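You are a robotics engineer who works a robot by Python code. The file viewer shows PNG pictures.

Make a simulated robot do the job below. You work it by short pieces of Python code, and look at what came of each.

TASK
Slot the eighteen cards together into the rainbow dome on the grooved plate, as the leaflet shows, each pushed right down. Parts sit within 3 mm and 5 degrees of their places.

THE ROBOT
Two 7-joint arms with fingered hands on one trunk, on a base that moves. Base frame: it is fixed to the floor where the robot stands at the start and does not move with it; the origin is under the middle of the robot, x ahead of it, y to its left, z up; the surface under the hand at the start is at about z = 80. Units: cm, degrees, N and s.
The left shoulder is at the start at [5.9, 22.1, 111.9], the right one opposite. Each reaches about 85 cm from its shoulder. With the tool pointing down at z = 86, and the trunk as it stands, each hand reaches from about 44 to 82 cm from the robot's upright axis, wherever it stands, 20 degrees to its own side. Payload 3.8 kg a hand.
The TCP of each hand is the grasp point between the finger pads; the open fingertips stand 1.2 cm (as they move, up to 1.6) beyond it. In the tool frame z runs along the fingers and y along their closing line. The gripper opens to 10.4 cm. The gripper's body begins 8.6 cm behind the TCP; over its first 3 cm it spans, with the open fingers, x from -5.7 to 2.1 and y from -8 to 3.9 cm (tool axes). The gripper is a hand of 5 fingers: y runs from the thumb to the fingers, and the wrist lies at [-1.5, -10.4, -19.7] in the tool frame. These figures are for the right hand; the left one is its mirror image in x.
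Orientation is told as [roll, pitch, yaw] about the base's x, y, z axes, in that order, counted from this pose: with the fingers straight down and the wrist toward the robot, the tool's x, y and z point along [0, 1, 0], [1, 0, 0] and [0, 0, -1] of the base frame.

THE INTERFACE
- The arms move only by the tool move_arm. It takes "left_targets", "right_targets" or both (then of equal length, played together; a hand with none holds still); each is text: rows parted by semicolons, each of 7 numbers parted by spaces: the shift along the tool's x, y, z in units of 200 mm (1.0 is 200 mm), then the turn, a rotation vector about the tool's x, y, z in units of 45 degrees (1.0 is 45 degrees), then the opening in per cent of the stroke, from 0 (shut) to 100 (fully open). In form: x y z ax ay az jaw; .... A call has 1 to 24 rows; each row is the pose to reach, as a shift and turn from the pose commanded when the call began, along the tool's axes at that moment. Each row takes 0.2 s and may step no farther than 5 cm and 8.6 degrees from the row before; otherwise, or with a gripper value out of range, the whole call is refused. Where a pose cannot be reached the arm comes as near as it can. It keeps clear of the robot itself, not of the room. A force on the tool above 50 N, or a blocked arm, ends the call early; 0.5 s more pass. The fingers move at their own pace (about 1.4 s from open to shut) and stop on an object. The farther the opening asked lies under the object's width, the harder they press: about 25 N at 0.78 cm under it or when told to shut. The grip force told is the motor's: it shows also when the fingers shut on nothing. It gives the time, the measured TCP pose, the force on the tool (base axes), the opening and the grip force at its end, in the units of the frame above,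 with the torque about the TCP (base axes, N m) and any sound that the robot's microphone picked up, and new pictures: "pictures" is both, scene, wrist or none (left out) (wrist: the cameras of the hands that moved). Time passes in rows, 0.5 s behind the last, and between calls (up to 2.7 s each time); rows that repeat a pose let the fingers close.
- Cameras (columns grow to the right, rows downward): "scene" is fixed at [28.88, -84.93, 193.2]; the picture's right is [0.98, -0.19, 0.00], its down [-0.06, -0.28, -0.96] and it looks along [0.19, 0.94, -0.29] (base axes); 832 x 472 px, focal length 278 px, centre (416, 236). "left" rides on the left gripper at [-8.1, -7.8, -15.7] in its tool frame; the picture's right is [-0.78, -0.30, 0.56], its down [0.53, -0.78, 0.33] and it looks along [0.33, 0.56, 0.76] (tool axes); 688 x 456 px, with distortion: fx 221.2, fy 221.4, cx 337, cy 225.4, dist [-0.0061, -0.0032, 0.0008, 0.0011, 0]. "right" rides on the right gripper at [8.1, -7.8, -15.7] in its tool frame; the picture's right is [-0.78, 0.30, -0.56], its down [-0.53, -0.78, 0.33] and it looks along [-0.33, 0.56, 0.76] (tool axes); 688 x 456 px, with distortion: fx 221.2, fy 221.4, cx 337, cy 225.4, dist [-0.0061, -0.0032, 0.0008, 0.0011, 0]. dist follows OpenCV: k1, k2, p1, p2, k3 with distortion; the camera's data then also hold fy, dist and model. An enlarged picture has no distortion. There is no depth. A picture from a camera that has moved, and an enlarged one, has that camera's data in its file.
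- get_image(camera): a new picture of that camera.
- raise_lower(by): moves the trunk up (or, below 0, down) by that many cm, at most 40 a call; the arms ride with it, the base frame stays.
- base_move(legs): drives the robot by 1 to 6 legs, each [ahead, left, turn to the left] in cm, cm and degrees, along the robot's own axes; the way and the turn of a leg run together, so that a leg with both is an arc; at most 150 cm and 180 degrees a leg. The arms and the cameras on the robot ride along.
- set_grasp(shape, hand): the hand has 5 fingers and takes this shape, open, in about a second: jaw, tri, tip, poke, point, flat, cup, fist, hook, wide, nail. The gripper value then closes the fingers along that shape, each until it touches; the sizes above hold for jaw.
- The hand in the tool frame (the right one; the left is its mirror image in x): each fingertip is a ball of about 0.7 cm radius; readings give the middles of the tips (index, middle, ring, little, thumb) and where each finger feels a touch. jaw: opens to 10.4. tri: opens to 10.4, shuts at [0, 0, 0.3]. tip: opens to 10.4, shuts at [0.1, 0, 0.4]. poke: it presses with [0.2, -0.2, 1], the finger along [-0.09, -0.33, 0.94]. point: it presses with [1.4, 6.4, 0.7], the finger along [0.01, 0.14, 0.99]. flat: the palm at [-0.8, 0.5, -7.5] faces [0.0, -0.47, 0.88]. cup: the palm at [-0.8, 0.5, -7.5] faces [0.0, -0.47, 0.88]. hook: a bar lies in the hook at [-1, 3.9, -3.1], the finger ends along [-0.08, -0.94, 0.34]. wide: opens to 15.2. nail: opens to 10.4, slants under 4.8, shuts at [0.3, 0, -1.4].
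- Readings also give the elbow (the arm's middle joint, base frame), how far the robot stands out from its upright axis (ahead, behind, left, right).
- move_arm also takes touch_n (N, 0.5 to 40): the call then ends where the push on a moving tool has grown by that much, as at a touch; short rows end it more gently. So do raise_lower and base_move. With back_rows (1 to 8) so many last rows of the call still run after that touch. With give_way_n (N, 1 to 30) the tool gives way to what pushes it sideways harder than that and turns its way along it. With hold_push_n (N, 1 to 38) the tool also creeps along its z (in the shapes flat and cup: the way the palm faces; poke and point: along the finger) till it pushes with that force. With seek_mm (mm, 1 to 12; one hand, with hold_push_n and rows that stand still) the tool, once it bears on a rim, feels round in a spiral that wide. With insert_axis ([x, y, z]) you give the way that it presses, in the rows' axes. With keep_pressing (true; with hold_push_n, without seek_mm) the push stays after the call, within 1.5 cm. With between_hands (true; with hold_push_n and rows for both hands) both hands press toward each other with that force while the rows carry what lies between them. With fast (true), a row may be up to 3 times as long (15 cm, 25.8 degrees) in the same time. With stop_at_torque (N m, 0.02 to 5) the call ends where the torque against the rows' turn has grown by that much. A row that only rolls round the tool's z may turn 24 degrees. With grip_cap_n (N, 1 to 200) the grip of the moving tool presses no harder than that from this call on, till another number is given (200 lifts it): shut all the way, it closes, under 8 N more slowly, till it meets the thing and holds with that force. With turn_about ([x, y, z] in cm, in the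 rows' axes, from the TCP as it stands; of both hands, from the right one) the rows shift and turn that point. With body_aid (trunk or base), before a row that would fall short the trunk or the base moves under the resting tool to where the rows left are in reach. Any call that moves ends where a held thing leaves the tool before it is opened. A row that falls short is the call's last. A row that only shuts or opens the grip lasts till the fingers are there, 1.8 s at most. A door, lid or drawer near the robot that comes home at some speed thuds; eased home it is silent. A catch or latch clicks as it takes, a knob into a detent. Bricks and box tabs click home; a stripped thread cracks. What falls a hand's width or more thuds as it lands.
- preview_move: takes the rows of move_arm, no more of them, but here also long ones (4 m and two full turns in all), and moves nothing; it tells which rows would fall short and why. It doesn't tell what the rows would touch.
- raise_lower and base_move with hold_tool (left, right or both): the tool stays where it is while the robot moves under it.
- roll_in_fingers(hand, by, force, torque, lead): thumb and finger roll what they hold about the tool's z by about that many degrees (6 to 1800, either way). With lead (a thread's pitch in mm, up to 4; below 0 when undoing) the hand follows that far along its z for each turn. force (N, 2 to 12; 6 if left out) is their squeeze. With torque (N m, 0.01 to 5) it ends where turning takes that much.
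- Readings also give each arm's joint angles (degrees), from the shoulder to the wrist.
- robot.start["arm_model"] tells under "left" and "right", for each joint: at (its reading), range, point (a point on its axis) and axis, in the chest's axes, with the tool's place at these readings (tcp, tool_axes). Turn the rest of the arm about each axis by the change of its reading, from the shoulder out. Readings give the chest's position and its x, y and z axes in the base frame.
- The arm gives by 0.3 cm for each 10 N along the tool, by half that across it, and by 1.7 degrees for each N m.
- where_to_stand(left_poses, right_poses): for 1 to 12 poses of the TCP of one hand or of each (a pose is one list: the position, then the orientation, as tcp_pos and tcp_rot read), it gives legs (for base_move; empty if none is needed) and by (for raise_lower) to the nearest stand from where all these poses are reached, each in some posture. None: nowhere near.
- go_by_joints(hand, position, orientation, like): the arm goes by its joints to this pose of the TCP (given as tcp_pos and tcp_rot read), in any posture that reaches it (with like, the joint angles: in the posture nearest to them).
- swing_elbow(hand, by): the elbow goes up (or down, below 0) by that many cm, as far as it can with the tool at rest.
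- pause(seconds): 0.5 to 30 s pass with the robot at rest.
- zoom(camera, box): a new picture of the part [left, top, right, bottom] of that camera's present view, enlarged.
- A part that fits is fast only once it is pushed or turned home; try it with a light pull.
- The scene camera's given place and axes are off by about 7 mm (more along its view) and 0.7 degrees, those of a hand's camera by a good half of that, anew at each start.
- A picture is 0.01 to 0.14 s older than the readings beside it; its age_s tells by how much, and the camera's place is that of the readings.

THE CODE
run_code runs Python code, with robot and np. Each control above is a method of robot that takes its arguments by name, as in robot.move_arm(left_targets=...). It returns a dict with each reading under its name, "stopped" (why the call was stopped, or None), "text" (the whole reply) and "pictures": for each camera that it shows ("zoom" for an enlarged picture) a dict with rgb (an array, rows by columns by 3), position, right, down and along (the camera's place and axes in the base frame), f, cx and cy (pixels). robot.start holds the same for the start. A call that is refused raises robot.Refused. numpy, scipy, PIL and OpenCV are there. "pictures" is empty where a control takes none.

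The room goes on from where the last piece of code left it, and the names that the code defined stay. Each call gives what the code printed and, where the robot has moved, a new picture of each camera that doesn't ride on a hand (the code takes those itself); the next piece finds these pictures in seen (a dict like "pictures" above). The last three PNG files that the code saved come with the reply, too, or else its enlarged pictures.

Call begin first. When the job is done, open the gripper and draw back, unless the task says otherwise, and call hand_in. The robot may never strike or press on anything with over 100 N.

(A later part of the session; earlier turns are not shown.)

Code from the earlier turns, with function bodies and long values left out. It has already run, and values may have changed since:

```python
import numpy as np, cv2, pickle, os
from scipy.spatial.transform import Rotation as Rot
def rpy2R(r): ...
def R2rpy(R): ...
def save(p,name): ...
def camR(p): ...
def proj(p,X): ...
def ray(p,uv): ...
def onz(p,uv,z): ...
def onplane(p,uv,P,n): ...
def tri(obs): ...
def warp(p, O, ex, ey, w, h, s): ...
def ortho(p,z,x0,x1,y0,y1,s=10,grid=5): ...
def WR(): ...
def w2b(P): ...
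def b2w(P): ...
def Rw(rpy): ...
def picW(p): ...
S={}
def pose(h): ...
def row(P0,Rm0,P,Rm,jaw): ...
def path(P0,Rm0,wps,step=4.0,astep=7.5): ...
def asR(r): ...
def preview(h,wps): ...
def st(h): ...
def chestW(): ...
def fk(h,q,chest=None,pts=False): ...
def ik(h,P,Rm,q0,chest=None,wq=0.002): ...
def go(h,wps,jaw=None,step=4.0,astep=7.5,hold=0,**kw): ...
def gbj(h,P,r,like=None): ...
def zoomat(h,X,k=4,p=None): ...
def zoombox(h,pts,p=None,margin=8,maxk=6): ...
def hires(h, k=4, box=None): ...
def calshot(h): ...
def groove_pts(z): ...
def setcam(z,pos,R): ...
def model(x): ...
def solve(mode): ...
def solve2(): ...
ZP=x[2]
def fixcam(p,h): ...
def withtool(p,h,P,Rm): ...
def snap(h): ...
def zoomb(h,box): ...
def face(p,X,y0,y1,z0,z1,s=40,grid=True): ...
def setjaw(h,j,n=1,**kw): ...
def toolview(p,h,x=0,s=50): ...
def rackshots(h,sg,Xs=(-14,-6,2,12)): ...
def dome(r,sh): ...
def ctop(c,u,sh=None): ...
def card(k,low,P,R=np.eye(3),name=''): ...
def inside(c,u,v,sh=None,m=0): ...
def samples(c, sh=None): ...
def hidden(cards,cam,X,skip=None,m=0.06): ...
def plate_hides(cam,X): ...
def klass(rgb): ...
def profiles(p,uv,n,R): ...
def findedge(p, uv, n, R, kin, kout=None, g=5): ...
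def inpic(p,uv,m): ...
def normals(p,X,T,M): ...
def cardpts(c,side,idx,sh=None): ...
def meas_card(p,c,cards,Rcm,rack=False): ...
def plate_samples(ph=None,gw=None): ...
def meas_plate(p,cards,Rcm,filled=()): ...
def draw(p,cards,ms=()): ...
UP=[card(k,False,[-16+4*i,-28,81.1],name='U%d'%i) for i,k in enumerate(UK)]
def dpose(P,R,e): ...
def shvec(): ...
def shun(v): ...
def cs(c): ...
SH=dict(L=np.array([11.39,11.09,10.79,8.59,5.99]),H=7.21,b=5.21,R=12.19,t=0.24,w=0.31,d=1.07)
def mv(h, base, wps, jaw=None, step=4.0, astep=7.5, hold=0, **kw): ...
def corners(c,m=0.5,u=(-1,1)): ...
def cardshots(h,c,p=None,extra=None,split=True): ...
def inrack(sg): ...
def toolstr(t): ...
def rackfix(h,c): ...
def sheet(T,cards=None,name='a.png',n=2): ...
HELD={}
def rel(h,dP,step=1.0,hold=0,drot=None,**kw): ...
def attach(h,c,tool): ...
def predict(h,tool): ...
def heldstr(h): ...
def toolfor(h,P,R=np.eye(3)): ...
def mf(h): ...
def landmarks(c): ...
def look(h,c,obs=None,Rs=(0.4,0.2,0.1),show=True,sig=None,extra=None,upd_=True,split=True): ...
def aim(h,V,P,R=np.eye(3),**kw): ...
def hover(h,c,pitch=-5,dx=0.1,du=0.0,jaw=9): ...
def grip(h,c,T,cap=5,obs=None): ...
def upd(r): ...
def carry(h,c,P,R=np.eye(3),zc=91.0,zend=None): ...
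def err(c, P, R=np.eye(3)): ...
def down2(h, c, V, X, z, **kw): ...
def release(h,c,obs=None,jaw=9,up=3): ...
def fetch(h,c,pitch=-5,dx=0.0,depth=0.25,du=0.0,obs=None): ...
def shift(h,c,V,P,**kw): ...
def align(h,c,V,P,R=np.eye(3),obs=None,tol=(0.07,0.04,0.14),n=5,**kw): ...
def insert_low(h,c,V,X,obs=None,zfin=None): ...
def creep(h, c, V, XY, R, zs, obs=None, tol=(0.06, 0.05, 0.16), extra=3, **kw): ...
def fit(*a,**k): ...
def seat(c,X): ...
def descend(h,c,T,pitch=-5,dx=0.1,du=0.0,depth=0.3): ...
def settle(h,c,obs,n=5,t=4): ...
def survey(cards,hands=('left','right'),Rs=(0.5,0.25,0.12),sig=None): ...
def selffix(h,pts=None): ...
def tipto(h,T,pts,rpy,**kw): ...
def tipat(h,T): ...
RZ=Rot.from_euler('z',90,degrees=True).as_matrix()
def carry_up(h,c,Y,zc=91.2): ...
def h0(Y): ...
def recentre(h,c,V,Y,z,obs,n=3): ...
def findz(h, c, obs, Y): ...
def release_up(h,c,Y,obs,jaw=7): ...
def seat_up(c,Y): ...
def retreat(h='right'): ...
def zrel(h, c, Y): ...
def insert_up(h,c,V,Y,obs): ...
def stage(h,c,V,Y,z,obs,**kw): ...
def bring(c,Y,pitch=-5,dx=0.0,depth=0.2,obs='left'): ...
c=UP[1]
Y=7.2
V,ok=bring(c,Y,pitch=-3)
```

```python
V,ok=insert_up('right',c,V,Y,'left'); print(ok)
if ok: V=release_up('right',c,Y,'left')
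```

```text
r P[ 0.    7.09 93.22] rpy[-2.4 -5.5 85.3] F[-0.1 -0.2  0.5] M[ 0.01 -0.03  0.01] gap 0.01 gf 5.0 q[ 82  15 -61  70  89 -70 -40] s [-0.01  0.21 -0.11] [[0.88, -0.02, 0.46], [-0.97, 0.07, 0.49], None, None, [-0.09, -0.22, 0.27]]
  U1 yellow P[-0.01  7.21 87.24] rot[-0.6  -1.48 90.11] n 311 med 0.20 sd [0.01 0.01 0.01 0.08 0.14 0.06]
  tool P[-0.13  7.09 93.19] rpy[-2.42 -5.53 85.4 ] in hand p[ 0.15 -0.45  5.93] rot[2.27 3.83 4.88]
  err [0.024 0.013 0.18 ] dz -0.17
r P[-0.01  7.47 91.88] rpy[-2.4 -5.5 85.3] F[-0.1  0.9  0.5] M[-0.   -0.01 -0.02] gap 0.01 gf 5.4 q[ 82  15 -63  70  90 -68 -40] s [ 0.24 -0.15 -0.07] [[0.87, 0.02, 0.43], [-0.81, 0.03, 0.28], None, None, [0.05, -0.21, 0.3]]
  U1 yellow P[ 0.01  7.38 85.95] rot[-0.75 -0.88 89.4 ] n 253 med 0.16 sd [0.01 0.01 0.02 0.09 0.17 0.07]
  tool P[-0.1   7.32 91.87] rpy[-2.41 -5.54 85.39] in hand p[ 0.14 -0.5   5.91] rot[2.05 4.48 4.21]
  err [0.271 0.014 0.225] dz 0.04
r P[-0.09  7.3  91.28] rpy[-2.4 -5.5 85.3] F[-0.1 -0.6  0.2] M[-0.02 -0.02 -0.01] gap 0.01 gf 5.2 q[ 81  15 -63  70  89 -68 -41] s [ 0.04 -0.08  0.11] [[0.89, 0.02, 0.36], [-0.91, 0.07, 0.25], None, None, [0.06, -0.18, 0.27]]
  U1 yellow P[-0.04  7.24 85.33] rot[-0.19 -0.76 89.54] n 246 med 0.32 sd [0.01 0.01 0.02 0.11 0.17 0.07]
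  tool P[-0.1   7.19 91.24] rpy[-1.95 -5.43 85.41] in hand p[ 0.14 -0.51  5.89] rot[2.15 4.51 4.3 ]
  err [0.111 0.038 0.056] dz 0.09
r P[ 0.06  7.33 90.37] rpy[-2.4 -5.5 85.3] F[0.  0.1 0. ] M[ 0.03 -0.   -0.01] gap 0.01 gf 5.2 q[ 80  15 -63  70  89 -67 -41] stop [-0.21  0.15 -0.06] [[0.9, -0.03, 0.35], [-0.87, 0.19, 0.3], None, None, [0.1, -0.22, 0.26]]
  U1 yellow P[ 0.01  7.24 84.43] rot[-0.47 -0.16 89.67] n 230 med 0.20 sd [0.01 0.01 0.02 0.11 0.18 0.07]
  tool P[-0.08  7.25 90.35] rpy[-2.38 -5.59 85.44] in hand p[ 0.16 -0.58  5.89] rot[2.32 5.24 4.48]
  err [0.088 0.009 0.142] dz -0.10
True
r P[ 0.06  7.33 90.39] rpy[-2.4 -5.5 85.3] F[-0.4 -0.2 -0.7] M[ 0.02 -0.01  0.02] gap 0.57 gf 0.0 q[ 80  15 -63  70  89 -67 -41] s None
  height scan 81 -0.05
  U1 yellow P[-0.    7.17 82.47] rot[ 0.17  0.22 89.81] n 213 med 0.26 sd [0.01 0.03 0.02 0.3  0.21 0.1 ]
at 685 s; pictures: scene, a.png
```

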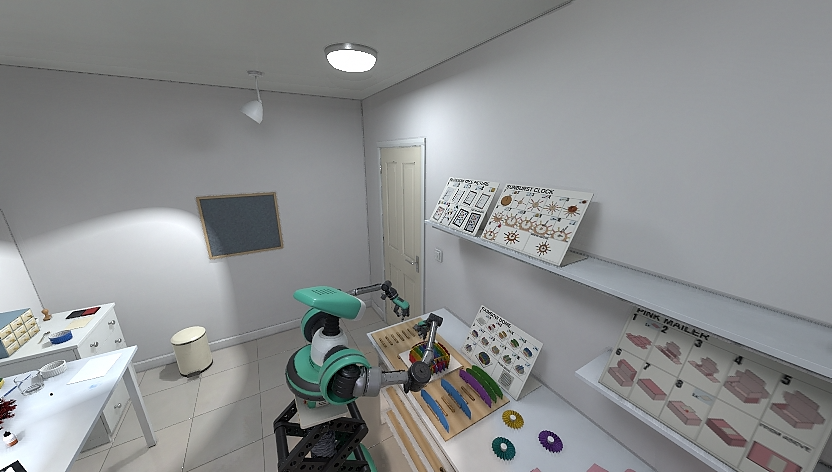

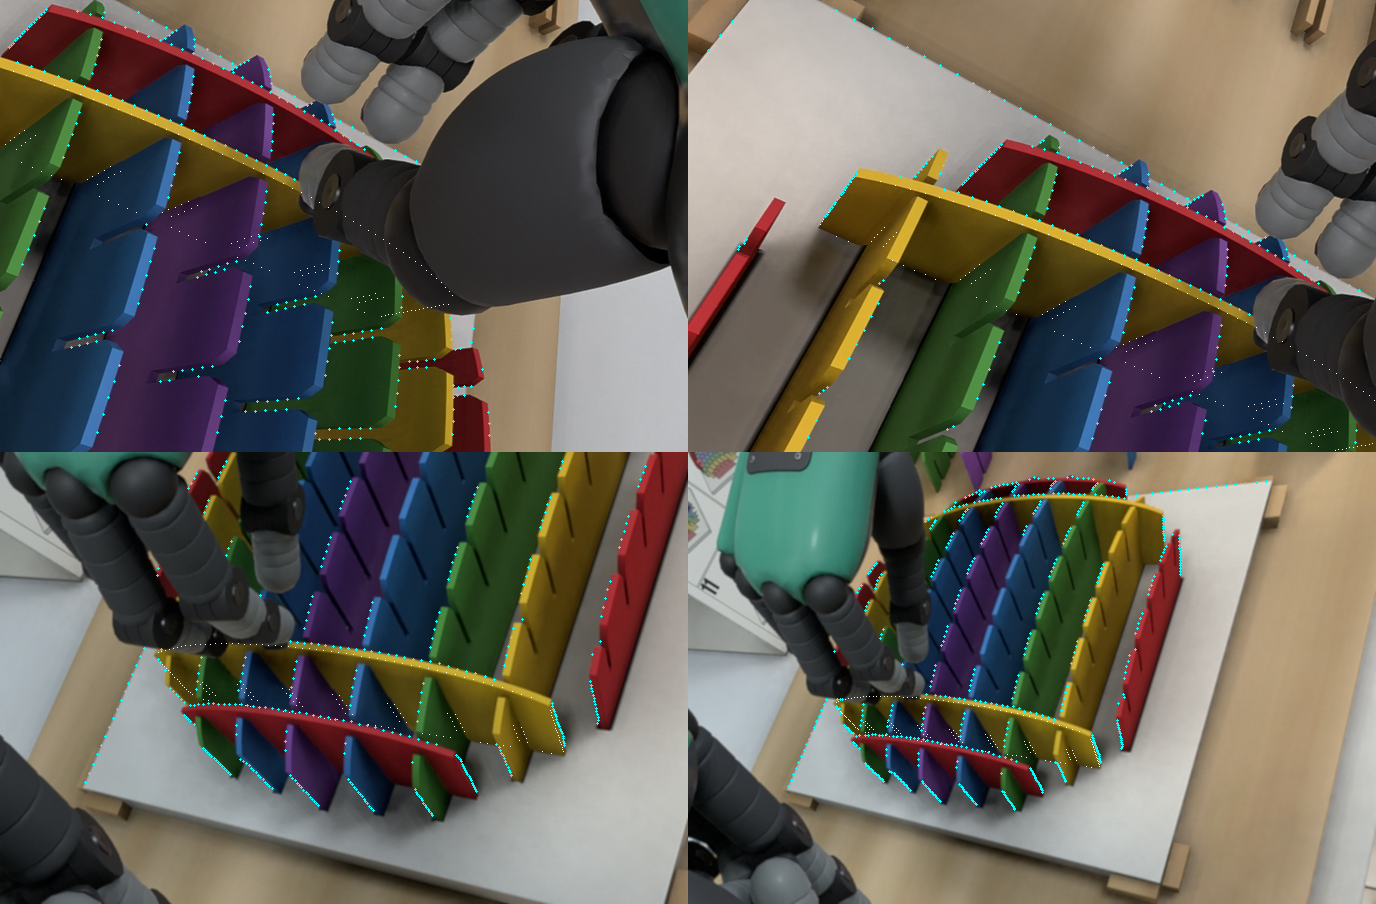

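```python
seat_up(c,Y); retreat()
c=UP[7]; Y=4.8
print(preview('right',[(np.array([16,-28,93.5]),[0,-4,0]),(np.array([16,-28,87.5]),[0,-4,0]),(np.array([16,-28,98]),[0,-5,0])]).split('\n')[0])
V,ok=bring(c,Y,pitch=-4); print(ok)
```

```text
every row is in reach
tool P[ 11.85 -27.78  91.52] rpy[-0.03 -4.3  -0.16]
tool P[ 12.11 -27.94  89.51] rpy[-0.14 -3.68  0.32]
r P[ 12.03 -27.91  87.61] rpy[-0.2 -3.8 -0.2] F[ 0.1 -0.8  0.1] M[-0.02 -0.02  0.01] gap 0.78 gf 0.1 q[ 76  44 -62  74  52 -59  29] stop=None [ 0.2  -0.19  0.06] None
tool P[ 12.04 -27.88  87.7 ] rpy[-0.16 -3.75 -0.18]
r P[ 12.02 -27.91  87.62] rpy[-0.2 -3.8 -0.2] F[0.7 0.2 0.2] M[0.   0.   0.01] gap 0.02 gf 4.5 q[ 76  44 -62  74  52 -59  29] stop=None [ 0.06  0.11 -0.12] [[0.92, 0.62, 0.51], [-0.82, 0.57, 0.3], [-2.51, -0.73, -6.19], [-3.54, -0.78, -6.83], [-0.01, -0.72, 0.28]] [[0.89, 0.1, 0.45], [-0.85, 0.05, 0.32], None, None, [-0.05, -0.19, 0.27]]
r P[ 11.94 -27.99  89.59] rpy[-0.2 -3.8 -0.2] F[-0.1  0.7 -0.2] M[ 0.01  0.04 -0.02] gap 0.02 gf 4.7 q[ 78  45 -61  75  53 -62  28] stop=None [-0.05  0.02 -0.35]
  U7 green P[ 11.9  -27.94  83.02] rot[0.44 0.86 1.65] n 189 med 0.11 sd [0.01 0.01 0.02 0.12 0.14 0.05]
in hand p[-0.03 -0.52  6.52] rot[0.67 4.6  1.8 ]
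r P[-0.22  4.65 97.78] rpy[-0.7 -4.7 88.2] F[ 0.5 -0.3  0.1] M[ 0.04  0.02 -0.02] gap 0.02 gf 5.0 q[ 88  16 -60  68  96 -77 -42] stop=None
  U7 green P[-0.3   4.43 91.17] rot[ 1.97  0.79 92.42] n 486 med 0.17 sd [0.01 0.01 0.01 0.07 0.08 0.03]
  tool P[-0.18  4.55 97.73] rpy[-0.7  -4.65 88.32] in hand p[ 0.19 -0.66  6.53] rot[3.   5.38 4.18]
  U7 green P[ 0.04  4.89 90.08] rot[-0.88 -0.7  88.73] n 483 med 0.19 sd [0.01 0.01 0.01 0.07 0.08 0.03]
  tool P[-0.17  4.82 96.66] rpy[-2.41 -5.75 86.14] in hand p[ 0.07 -0.57  6.56] rot[1.8  4.93 2.81]
  U7 green P[ 0.05  4.9  89.43] rot[-0.36 -0.04 90.2 ] n 488 med 0.17 sd [0.   0.01 0.01 0.07 0.07 0.03]
  tool P[-0.1   4.9  96.01] rpy[-1.96 -5.05 87.55] in hand p[ 0.07 -0.57  6.56] rot[1.83 4.91 2.83]
  err [0.143 0.054 0.136] z 89.43
  U7 green P[ 0.09  4.76 89.68] rot[-0.67  0.61 89.33] n 497 med 0.18 sd [0.01 0.01 0.01 0.07 0.07 0.03]
  tool P[-0.08  4.82 96.24] rpy[-1.96 -5.06 87.51] in hand p[ 0.06 -0.63  6.53] rot[1.46 5.6  2.02]
  err [0.167 0.087 0.253] z 89.68
  U7 green P[ 0.01  4.75 89.65] rot[ 0.23  0.13 89.81] n 497 med 0.19 sd [0.01 0.01 0.01 0.08 0.08 0.03]
  tool P[-0.05  4.75 96.21] rpy[-1.05 -5.54 87.9 ] in hand p[ 0.06 -0.64  6.53] rot[1.47 5.63 2.02]
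  err [0.087 0.011 0.088] z 89.65
True
at 711 s; pictures: scene, a.png
```

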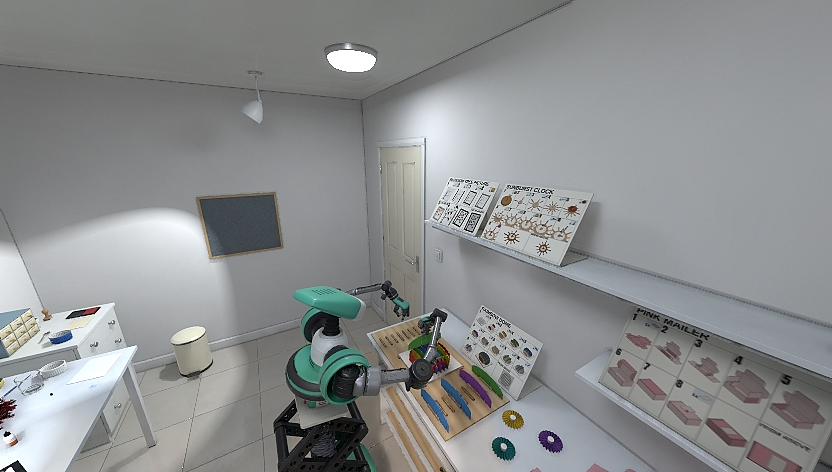

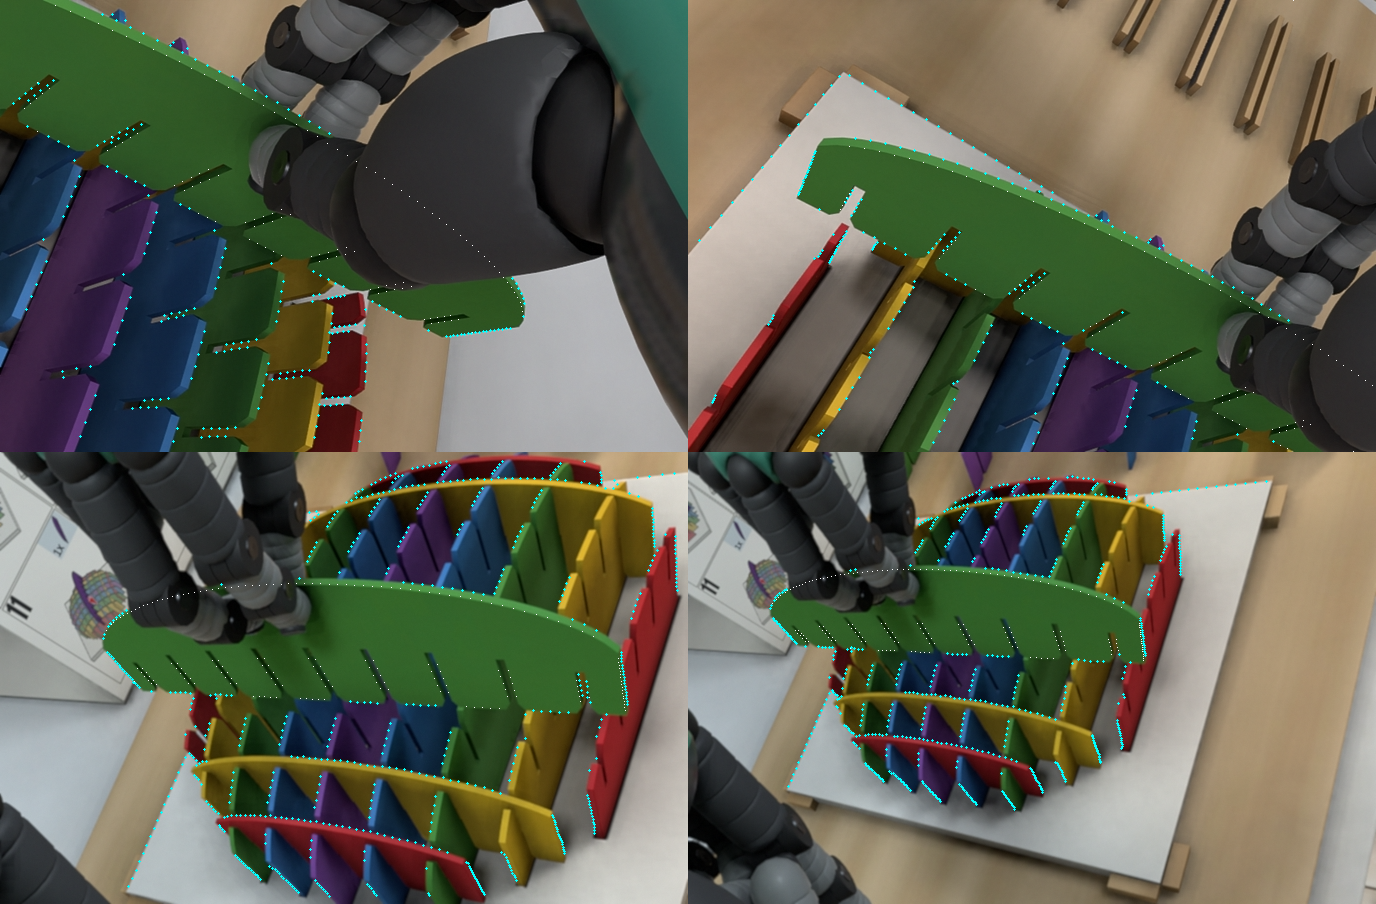

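```python
V,ok=insert_up('right',c,V,Y,'left'); print(ok)
if ok: V=release_up('right',c,Y,'left')
```

```text
r P[-0.15  4.9  94.68] rpy[-1.2 -5.5 87.7] F[-0.1 -0.1  0.1] M[0. 0. 0.] gap 0.02 gf 5.2 q[ 84  17 -61  69  94 -74 -44] stop=None [ 0.25  0.06 -0.14] [[0.88, 0.03, 0.27], [-0.97, 0.15, 0.42], None, None, [0.05, -0.22, 0.29]]
  U7 green P[-0.26  4.82 88.07] rot[ 2.12 -0.05 90.16] n 451 med 0.24 sd [0.   0.01 0.01 0.08 0.08 0.03]
  tool P[-0.13  4.8  94.6 ] rpy[-1.02 -5.53 87.93] in hand p[ 0.24 -0.61  6.5 ] rot[3.36 5.44 2.34]
  err [0.049 0.263 0.798] dz 0.07
r P[ 0.06  4.74 92.72] rpy[-1.2 -5.5 87.7] F[-0.6  0.   0.3] M[-0.01 -0.01  0.  ] gap 0.02 gf 4.6 q[ 82  17 -61  68  93 -73 -45] s [ 0.18 -0.19 -0.34] [[0.93, -0.06, 0.31], [-0.9, 0.13, 0.39], None, None, [0.03, -0.19, 0.38]]
  U7 green P[-0.1   4.84 86.15] rot[ 2.23 -0.56 89.81] n 373 med 0.20 sd [0.   0.01 0.01 0.08 0.09 0.04]
  tool P[ 0.05  4.76 92.7 ] rpy[-1.05 -5.55 87.96] in hand p[ 0.27 -0.56  6.53] rot[3.46 4.95 1.95]
  err [0.075 0.108 0.841] dz -0.06
  U7 green P[ 0.02  4.84 86.11] rot[ 2.27 -0.98 89.79] n 384 med 0.21 sd [0.   0.01 0.01 0.08 0.09 0.04]
  tool P[ 0.17  4.71 92.66] rpy[-1.03 -5.56 87.96] in hand p[ 0.28 -0.51  6.53] rot[3.49 4.54 1.92]
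r P[ 0.29  4.72 91.87] rpy[-1.2 -5.5 87.7] F[0.  0.4 0.3] M[0.02 0.   0.03] gap 0.02 gf 5.4 q[ 81  16 -61  68  93 -72 -46] stop=No [ 0.2   0.   -0.31] [[0.84, -0.03, 0.32], [-0.91, 0.12, 0.41], None, None, [0.03, -0.17, 0.26]]
  U7 green P[ 0.01  4.82 85.36] rot[ 2.49 -0.59 89.95] n 342 med 0.23 sd [0.   0.01 0.01 0.09 0.09 0.04]
  tool P[ 0.17  4.73 91.89] rpy[-1.01 -5.55 87.94] in hand p[ 0.28 -0.54  6.5 ] rot[3.69 4.92 2.11]
  err [0.029 0.02  0.936] dz 0.15
r P[ 0.33  4.97 90.72] rpy[-1.2 -5.5 87.7] F[0.5 0.2 1. ] M[-0.01  0.04  0.02] gap 0.02 gf 5.3 q[ 80  16 -61  68  92 -71 -46] stop [ 0.16 -0.13  0.4 ] [[0.89, -0.06, 0.31], [-0.95, 0.06, 0.37], None, None, [0.12, -0.29, 0.41]]
  U7 green P[-0.03  4.78 84.22] rot[ 2.75  0.75 89.96] n 286 med 0.21 sd [0.01 0.01 0.01 0.1  0.09 0.05]
  tool P[ 0.17  4.86 90.75] rpy[-1.11 -5.6  87.95] in hand p[ 0.32 -0.72  6.48] rot[4.06 6.31 2.14]
  err [0.031 0.044 1.036] dz -0.08
True
r P[ 0.32  5.   90.74] rpy[-1.2 -5.5 87.7] F[0.  0.9 1.2] M[ 0.03 -0.    0.  ] gap 0.73 gf 0.0 q[ 80  16 -61  68  92 -71 -46] stop [None, None, None, None, [0.16, -1.55, 1.13]]
  height scan 92 -0.05
  U7 green P[ 0.02  4.82 82.46] rot[-0.26 -0.21 90.03] n 234 med 0.21 sd [0.01 0.04 0.01 0.33 0.12 0.08]
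at 726 s; pictures: scene, a.png
```

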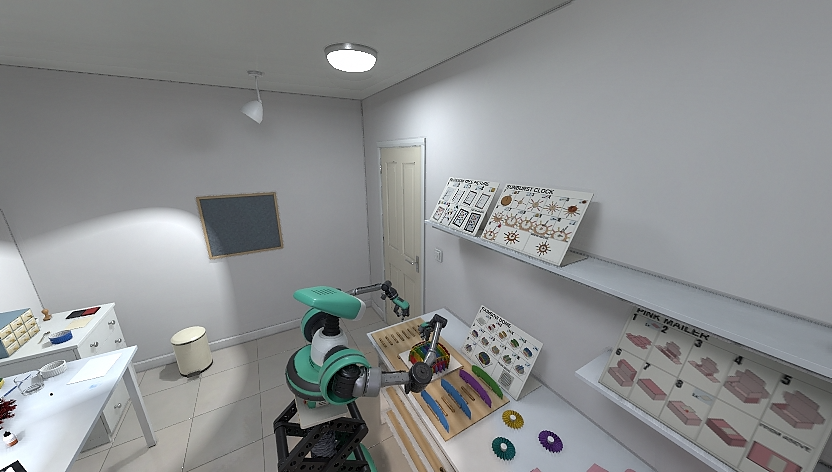

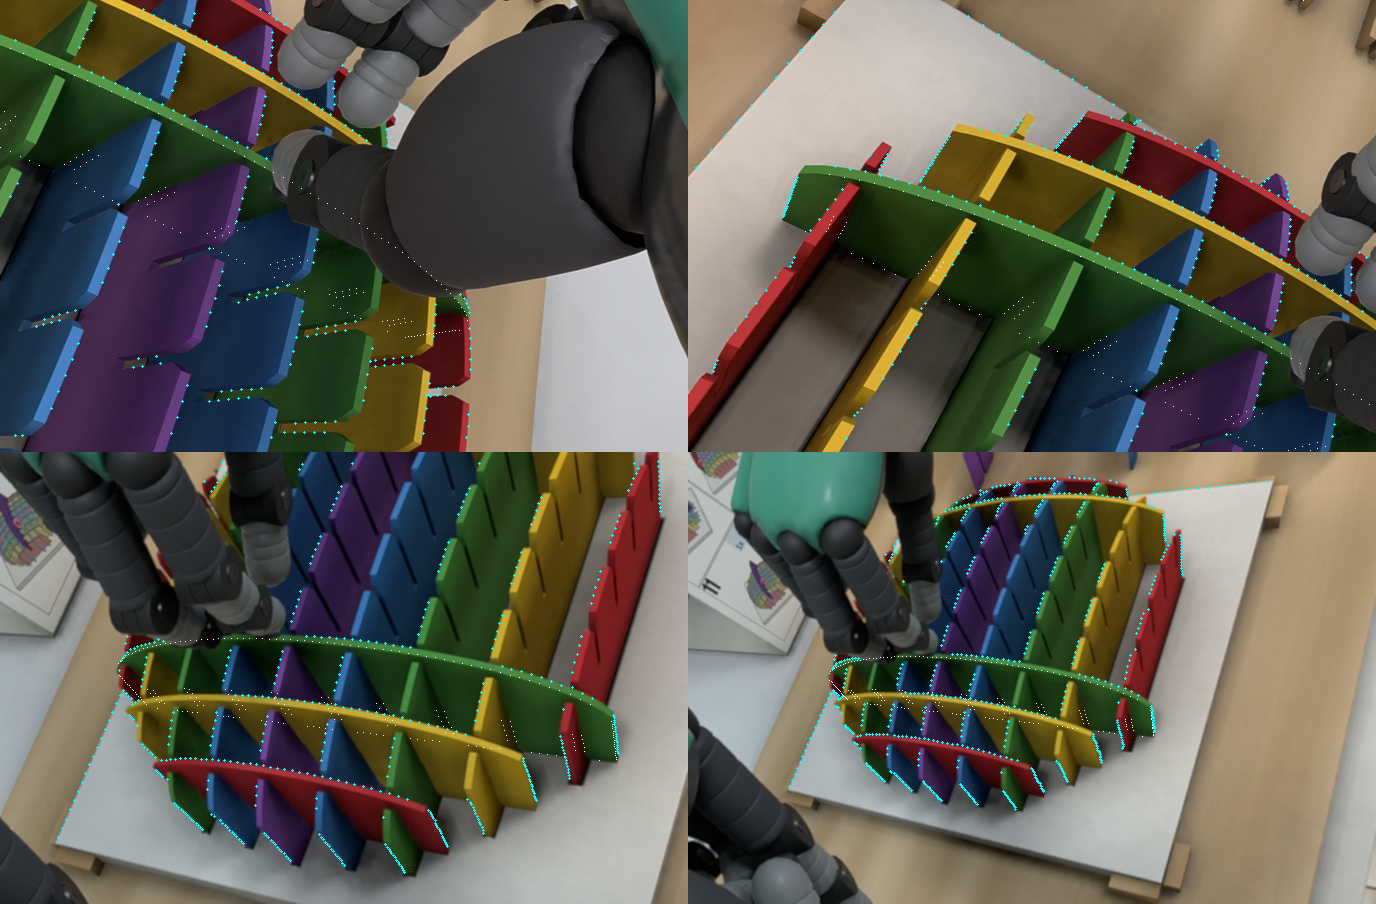

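```python
seat_up(c,Y); retreat()
def stage(h,c,V,Y,z,obs,**kw):
    t=V[0][0]['tool']; roll=Rot.from_matrix(RZ.T@c['R']).as_rotvec(degrees=True)[0]
    if abs(roll)>0.8:
        Q=Rot.from_rotvec(-roll*RZ[:,0],degrees=True).as_matrix(); piv=c['P']+[0,0,1.5]
        mv(h,t,[(piv+Q@(t[0]-piv),Q@t[1])],step=0.1,astep=0.4,hold=2,touch_n=2.5); V=look(h,c,obs,Rs=(0.4,0.15,0.1),extra=85.,**kw); t=V[0][0]['tool']
    g=(t[0]-c['P'])@c['R']; d=np.array([0,Y,z])-c['P']
    if c['P'][2]<ZP+h0(Y)-0.8: d[1]=(np.array([0,Y,z])+RZ@g)[1]-t[0][1]
    r=mv(h,t,[(t[0]+d,t[1])],step=0.15,touch_n=2.5,hold=3); print(st(h)[:130],mf(h),S.get(h+'_touch'))
    V=look(h,c,obs,Rs=(0.5,0.2,0.1),extra=85.,**kw); print('  err',np.round(err(c,np.array([0,Y,z]),RZ),3),'dz %.2f'%(c['P'][2]-z))
    return V,(not r['stopped']) and abs(c['P'][2]-z)<0.25
go('left',[([-7,14,99.5],[-5,0,-45])]); print(st('left'))
c=UP[8]; Y=-4.8
V,ok=bring(c,Y,pitch=-4); print(ok)
```

```text
l P[-7.19 14.02 99.87] rpy[ -5.2  -0.1 -45.2] F[-0.1 -0.2 -0.4] M[0.04 0.02 0.02] gap 0.00 gf 0.0 q[ 85  58 -60 111  90 -71   7] stop=None
tool P[ 16.18 -27.78  91.22] rpy[ 0.19 -4.2  -0.06]
tool P[ 16.03 -28.11  89.47] rpy[ 0.18 -4.28 -0.05]
r P[ 15.85 -28.04  87.63] rpy[-0.2 -4.   0.3] F[-0.1  0.3  0.4] M[-0.02  0.02  0.  ] gap 0.68 gf 0.0 q[ 81  37 -64  60  55 -56  22] stop=None [0.14 0.16 0.12] None
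tool P[ 15.89 -27.9   87.7 ] rpy[-0.14 -4.    0.29]
tool P[ 15.99 -27.95  87.79] rpy[-0.12 -4.02  0.29]
r P[ 15.95 -28.08  87.69] rpy[-0.2 -4.   0.3] F[-0.5 -0.6  0.2] M[-0.01 -0.01  0.  ] gap 0.00 gf 5.0 q[ 81  37 -64  60  55 -56  22] stop=None [-0.2  -0.15  0.08] [[0.89, 0.62, 0.45], [-0.79, 0.55, 0.36], [-2.51, -0.73, -6.18], [-3.65, -0.69, -6.79], [0.0, -0.69, 0.3]] [[0.88, 0.08, 0.4], [-0.84, 0.05, 0.33], None, None, [0.04, -0.12, 0.38]]
r P[ 15.93 -28.02  89.63] rpy[-0.2 -4.   0.3] F[-0.3  0.1 -0.2] M[0.01 0.02 0.01] gap 0.00 gf 5.5 q[ 83  37 -63  60  56 -58  22] stop=None [ 0.09  0.01 -0.09]
  U8 green P[ 16.04 -27.98  83.13] rot[ 0.09 -0.07  0.86] n 327 med 0.11 sd [0.04 0.05 0.04 0.12 0.13 0.08]
in hand p[ 0.02 -0.43  6.55] rot[0.29 4.02 0.53]
r P[ 0.02 -4.85 97.77] rpy[ 0.  -4.2 89.6] F[ 0.4  0.7 -0.5] M[ 0.    0.01 -0.01] gap 0.00 gf 5.1 q[ 86  27 -58  71 101 -83 -50] stop=None
  U8 green P[ 0.01 -4.98 91.1 ] rot[-0.27  0.84 87.9 ] n 468 med 0.21 sd [0.01 0.01 0.01 0.08 0.07 0.04]
  tool P[-0.04 -4.95 97.7 ] rpy[ 0.05 -4.21 89.75] in hand p[-0.06 -0.51  6.58] rot[-0.46  5.04 -1.86]
  U8 green P[-0.06 -4.65 90.02] rot[ 0.23 -0.02 89.81] n 477 med 0.23 sd [0.01 0.01 0.01 0.08 0.07 0.04]
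  tool P[-0.06 -4.73 96.63] rpy[ 0.5  -5.11 91.61] in hand p[-0.06 -0.51  6.58] rot[-0.43  5.07 -1.85]
  U8 green P[ 0.05 -4.88 89.61] rot[ 0.18 -0.03 89.71] n 497 med 0.23 sd [0.01 0.01 0.01 0.08 0.07 0.04]
  tool P[ 0.04 -4.95 96.2 ] rpy[ 0.46 -5.09 91.54] in hand p[-0.06 -0.51  6.58] rot[-0.44  5.04 -1.87]
  err [0.136 0.049 0.067] z 89.61
  U8 green P[ 0.02 -4.8  89.73] rot[-0.22  0.26 90.24] n 495 med 0.21 sd [0.01 0.01 0.01 0.08 0.07 0.04]
  tool P[-0.03 -4.84 96.34] rpy[ 0.05 -4.78 92.09] in hand p[-0.06 -0.51  6.58] rot[-0.43  5.04 -1.87]
  err [0.048 0.019 0.085] z 89.73
True
at 752 s; pictures: scene, a.png
```

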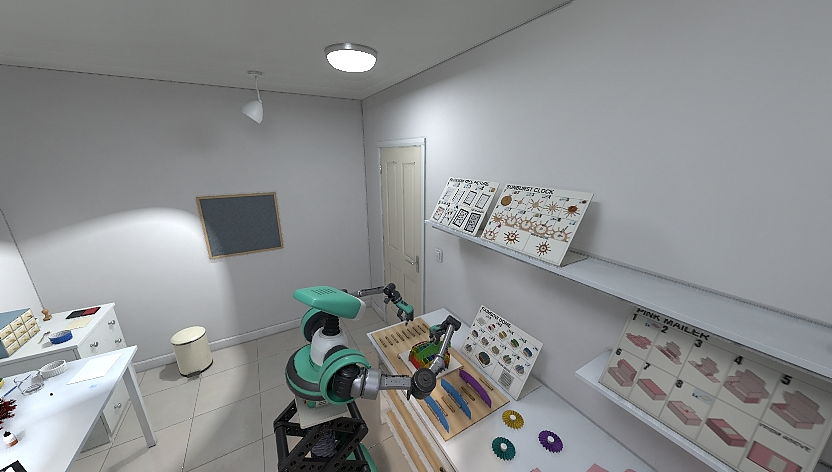

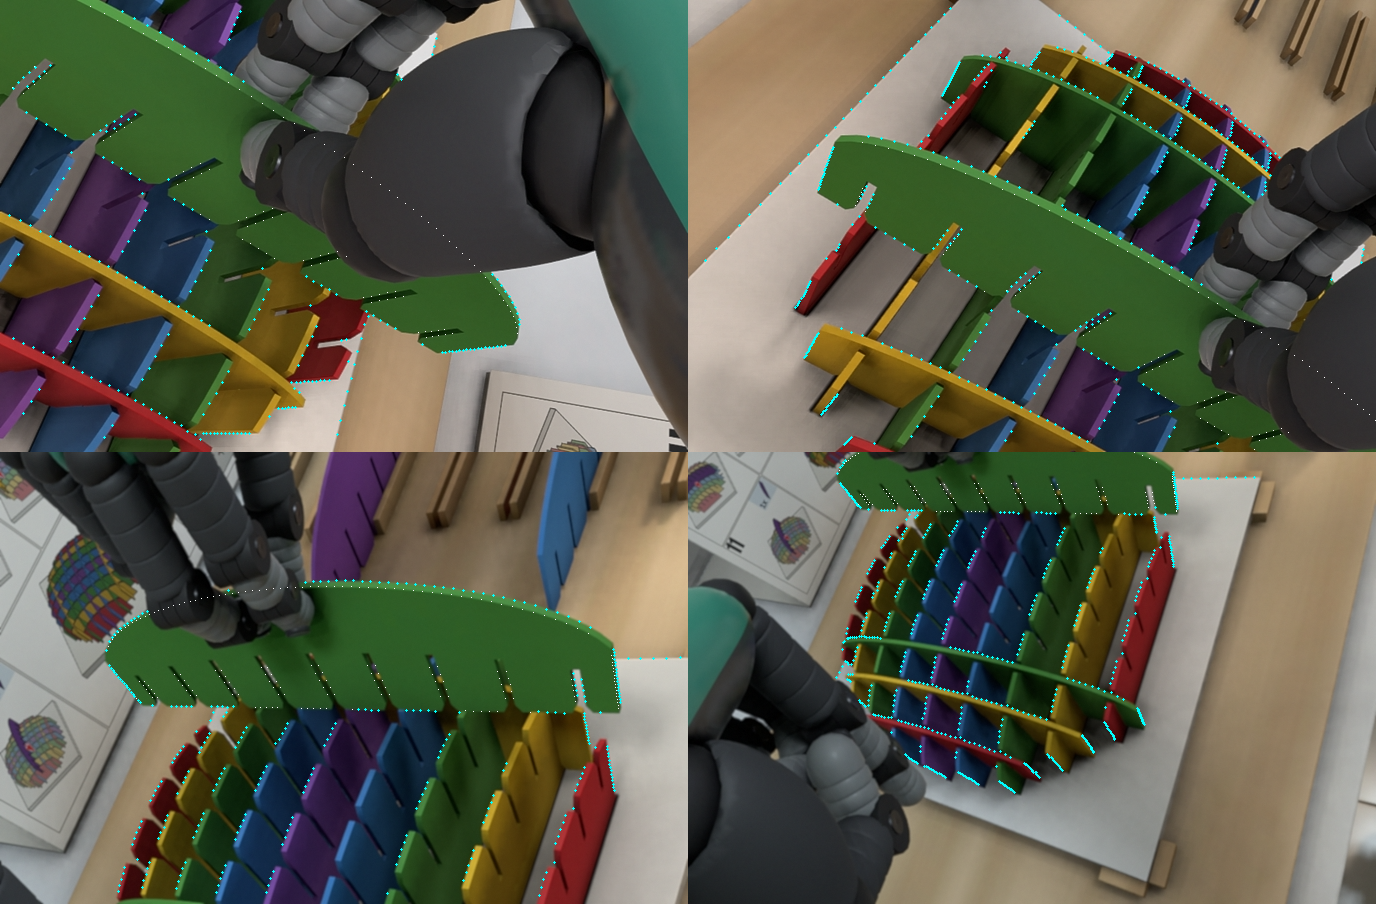

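```python
def zrel(h,c,Y): return ZP+max(dome(max(abs(Y)-1.6,0),SH)+1.42-HELD[h][1][2],0)
V,ok=insert_up('right',c,V,Y,'left'); print(ok)
if ok: V=release_up('right',c,Y,'left')
```

```text
r P[-0.13 -4.79 94.55] rpy[ 0.1 -4.7 91.9] F[ 0.2 -0.7 -1.2] M[-0.02  0.01  0.  ] gap 0.00 gf 5.0 q[ 82  27 -58  71 101 -82 -54] s [ 0.04 -0.26 -0.28] [[0.9, 0.14, 0.37], [-0.76, 0.06, 0.36], None, None, [-0.02, -0.17, 0.33]]
  U8 green P[ 0.03 -4.89 87.99] rot[-1.19 -0.31 91.16] n 494 med 0.22 sd [0.01 0.01 0.01 0.08 0.07 0.04]
  tool P[-0.14 -4.96 94.61] rpy[ 0.1  -4.8  92.05] in hand p[-0.19 -0.49  6.61] rot[-1.36  4.49 -0.91]
  err [0.305 0.035 0.448] dz -0.01
  U8 green P[ 0.07 -4.8  87.92] rot[-0.13 -0.49 91.22] n 500 med 0.21 sd [0.01 0.01 0.01 0.07 0.08 0.04]
  tool P[ 0.01 -4.9  94.56] rpy[ 1.18 -4.93 91.99] in hand p[-0.2  -0.48  6.62] rot[-1.38  4.43 -0.87]
r P[ 0.03 -4.59 92.81] rpy[ 1.3 -4.9 91.9] F[ 0.2 -0.7 -0.1] M[-0.01 -0.02 -0.01] gap 0.00 gf 5.1 q[ 81  26 -58  69 100 -81 -55] s [ 0.12 -0.18 -0.43] [[0.89, 0.08, 0.36], [-0.76, 0.08, 0.42], None, None, [0.04, -0.28, 0.41]]
  U8 green P[ 0.01 -4.67 86.23] rot[-0.1  -0.48 91.17] n 432 med 0.25 sd [0.01 0.01 0.01 0.08 0.08 0.04]
  tool P[-0.05 -4.74 92.84] rpy[ 1.23 -4.92 91.96] in hand p[-0.2  -0.5   6.59] rot[-1.4   4.42 -0.89]
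  err [0.346 0.01  0.037] dz 0.03
r P[-0.14 -4.67 91.93] rpy[ 1.3 -4.9 91.9] F[-0.3  0.4 -0.3] M[0.   0.01 0.  ] gap 0.00 gf 5.6 q[ 81  27 -60  69 101 -80 -56] stop [-0.11 -0.04 -0.33] [[0.87, 0.12, 0.41], [-0.87, -0.02, 0.35], None, None, [-0.04, -0.2, 0.43]]
  U8 green P[-0.02 -4.78 85.27] rot[-0.11 -0.45 90.76] n 387 med 0.23 sd [0.01 0.01 0.01 0.08 0.09 0.04]
  tool P[-0.07 -4.84 91.88] rpy[ 1.26 -4.92 91.94] in hand p[-0.2  -0.51  6.59] rot[-1.48  4.45 -1.28]
  err [0.167 0.025 0.041] dz -0.03
r P[ 0.   -4.66 91.04] rpy[ 1.3 -4.9 91.9] F[-0.3  0.6  0.2] M[0.02 0.   0.02] gap 0.00 gf 4.8 q[ 80  27 -60  68 101 -80 -57] stop [ 0.24  0.19 -0.13] [[0.91, 0.12, 0.41], [-0.81, 0.05, 0.39], None, None, [0.03, -0.15, 0.39]]
  U8 green P[ 0.01 -4.75 84.5 ] rot[ 0.08 -1.08 90.31] n 349 med 0.24 sd [0.01 0.01 0.01 0.09 0.1  0.04]
  tool P[-0.03 -4.87 91.1 ] rpy[ 1.   -4.95 91.94] in hand p[-0.16 -0.45  6.58] rot[-1.06  3.84 -1.71]
  err [0.108 0.014 0.031] dz 0.14
True
r P[ 0.01 -4.67 91.05] rpy[ 1.3 -4.9 91.9] F[ 0.9 -0.4 -0.4] M[0.01 0.03 0.03] gap 0.42 gf 0.1 q[ 80  27 -60  68 101 -80 -57] stop None
  height scan 99 -0.05
  U8 green P[-0.01 -4.72 82.48] rot[-0.09 -0.62 90.3 ] n 263 med 0.25 sd [0.01 0.03 0.01 0.26 0.11 0.06]
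at 767 s; pictures: scene, a.png
```

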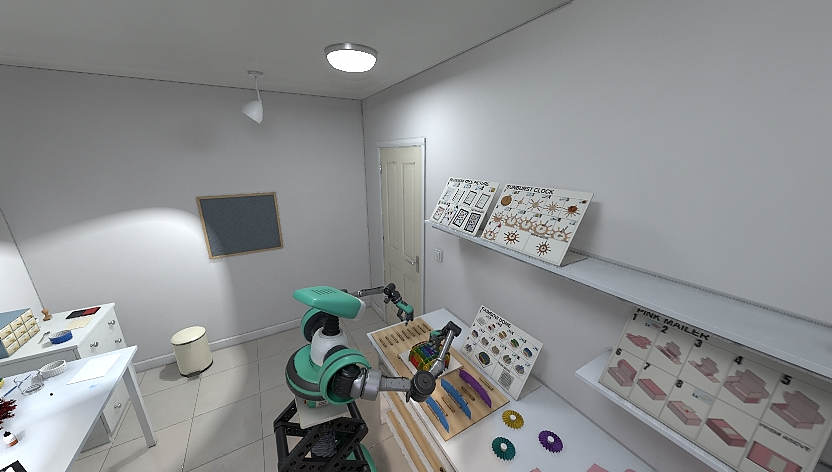

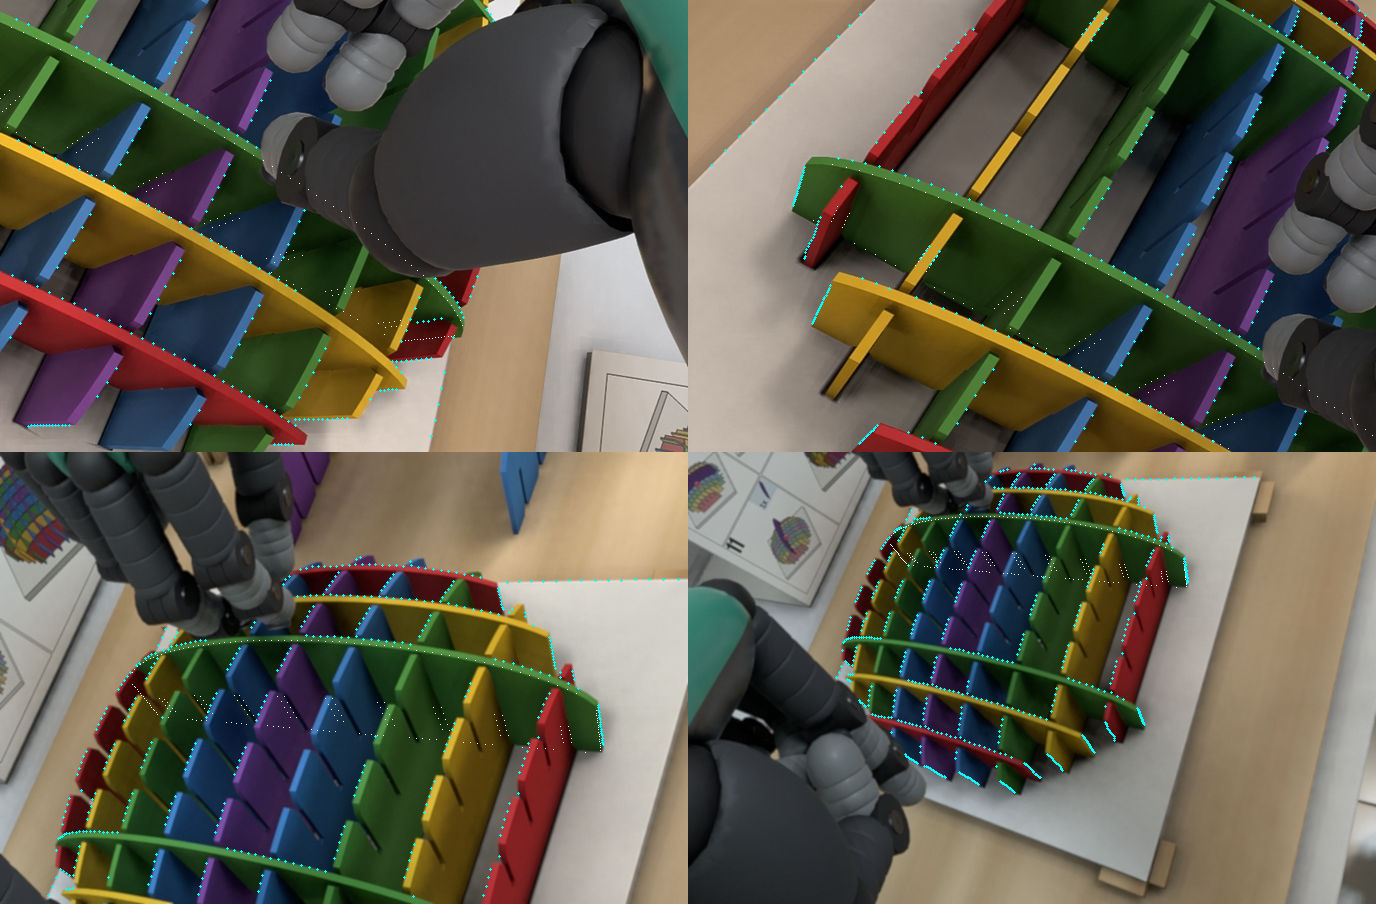

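```python
seat_up(c,Y); retreat()
go('left',[([-7,17,99.5],[-5,0,-45])]); print(st('left'))
c=UP[3]; Y=-2.4
V,ok=bring(c,Y,pitch=-4); print(ok)
```

```text
l P[-7.05 16.95 99.59] rpy[ -4.8  -0.3 -45.2] F[ 0.1 -0.4 -0.5] M[0.   0.01 0.01] gap 0.00 gf 0.0 q[ 83  62 -59 110  92 -71   2] stop=None
tool P[ -3.84 -28.02  91.11] rpy[ 0.28 -4.05 -0.05]
tool P[ -3.98 -27.82  89.77] rpy[-0.17 -3.69  0.  ]
r P[ -3.98 -28.08  88.02] rpy[ 0.2 -4.  -0.1] F[-0.  -0.1 -0.7] M[-0.02 -0.02  0.01] gap 0.53 gf 0.1 q[ 69  74 -65 118  51 -60  50] stop=None [ 0.16  0.16 -0.32] None
tool P[ -3.93 -28.01  88.11] rpy[ 0.2  -4.   -0.04]
r P[ -3.98 -28.05  88.02] rpy[ 0.2 -4.  -0.1] F[-0.3 -0.1 -0.4] M[ 0.01 -0.04 -0.01] gap 0.02 gf 5.0 q[ 69  74 -65 118  51 -60  50] stop=None [-0.17  0.02  0.  ] [[0.88, 0.61, 0.48], [-0.95, 0.7, 0.4], [-2.48, -0.7, -6.2], [-3.72, -0.72, -6.75], [-0.01, -0.61, 0.28]] [[0.91, 0.13, 0.39], [-0.92, 0.12, 0.34], None, None, [0.05, -0.1, 0.36]]
r P[ -4.07 -28.21  89.89] rpy[ 0.2 -4.   0. ] F[-0.4  0.1 -0.3] M[0.   0.   0.02] gap 0.02 gf 5.2 q[ 71  74 -63 118  53 -62  48] stop=None [-0.05 -0.27 -0.16]
  U3 blue P[ -3.93 -28.06  83.1 ] rot[0.56 0.5  2.97] n 312 med 0.14 sd [0.01 0.02 0.03 0.14 0.1  0.06]
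in hand p[ 0.03 -0.5   6.89] rot[0.6  4.48 2.98]
r P[ 0.19 -2.34 98.02] rpy[-0.3 -4.3 87.2] F[-0.4 -0.4  0.1] M[ 0.02 -0.02  0.  ] gap 0.02 gf 5.1 q[ 86  25 -59  72  99 -80 -45] stop=None
  U3 blue P[ 0.38 -2.43 91.08] rot[-1.78  0.67 89.78] n 480 med 0.23 sd [0.01 0.01 0.01 0.08 0.07 0.03]
  tool P[ 0.13 -2.44 98.06] rpy[-0.2  -4.32 87.28] in hand p[-0.22 -0.5   6.96] rot[-1.39  4.98  2.52]
  U3 blue P[-0.26 -2.21 90.31] rot[ 0.93 -0.17 90.46] n 499 med 0.27 sd [0.01 0.01 0.01 0.08 0.07 0.04]
  tool P[-0.18 -2.31 97.27] rpy[ 1.41 -5.14 87.24] in hand p[-0.09 -0.52  6.94] rot[-0.2   5.04  3.11]
  U3 blue P[-0.08 -2.54 89.79] rot[ 0.13  0.38 89.95] n 512 med 0.27 sd [0.01 0.01 0.01 0.08 0.07 0.03]
  tool P[-0.1  -2.58 96.75] rpy[ 0.55 -4.63 86.79] in hand p[-0.08 -0.52  6.94] rot[-0.16  5.03  3.13]
  err [0.147 0.08  0.051] z 89.79
  U3 blue P[-0.02 -2.34 90.  ] rot[ 0.14  0.38 89.94] n 511 med 0.26 sd [0.01 0.01 0.01 0.08 0.07 0.03]
  tool P[-0.04 -2.37 96.95] rpy[ 0.59 -4.61 86.79] in hand p[-0.09 -0.52  6.93] rot[-0.19  5.02  3.11]
  err [0.076 0.02  0.055] z 90.00
True
at 791 s; pictures: scene, a.png
```

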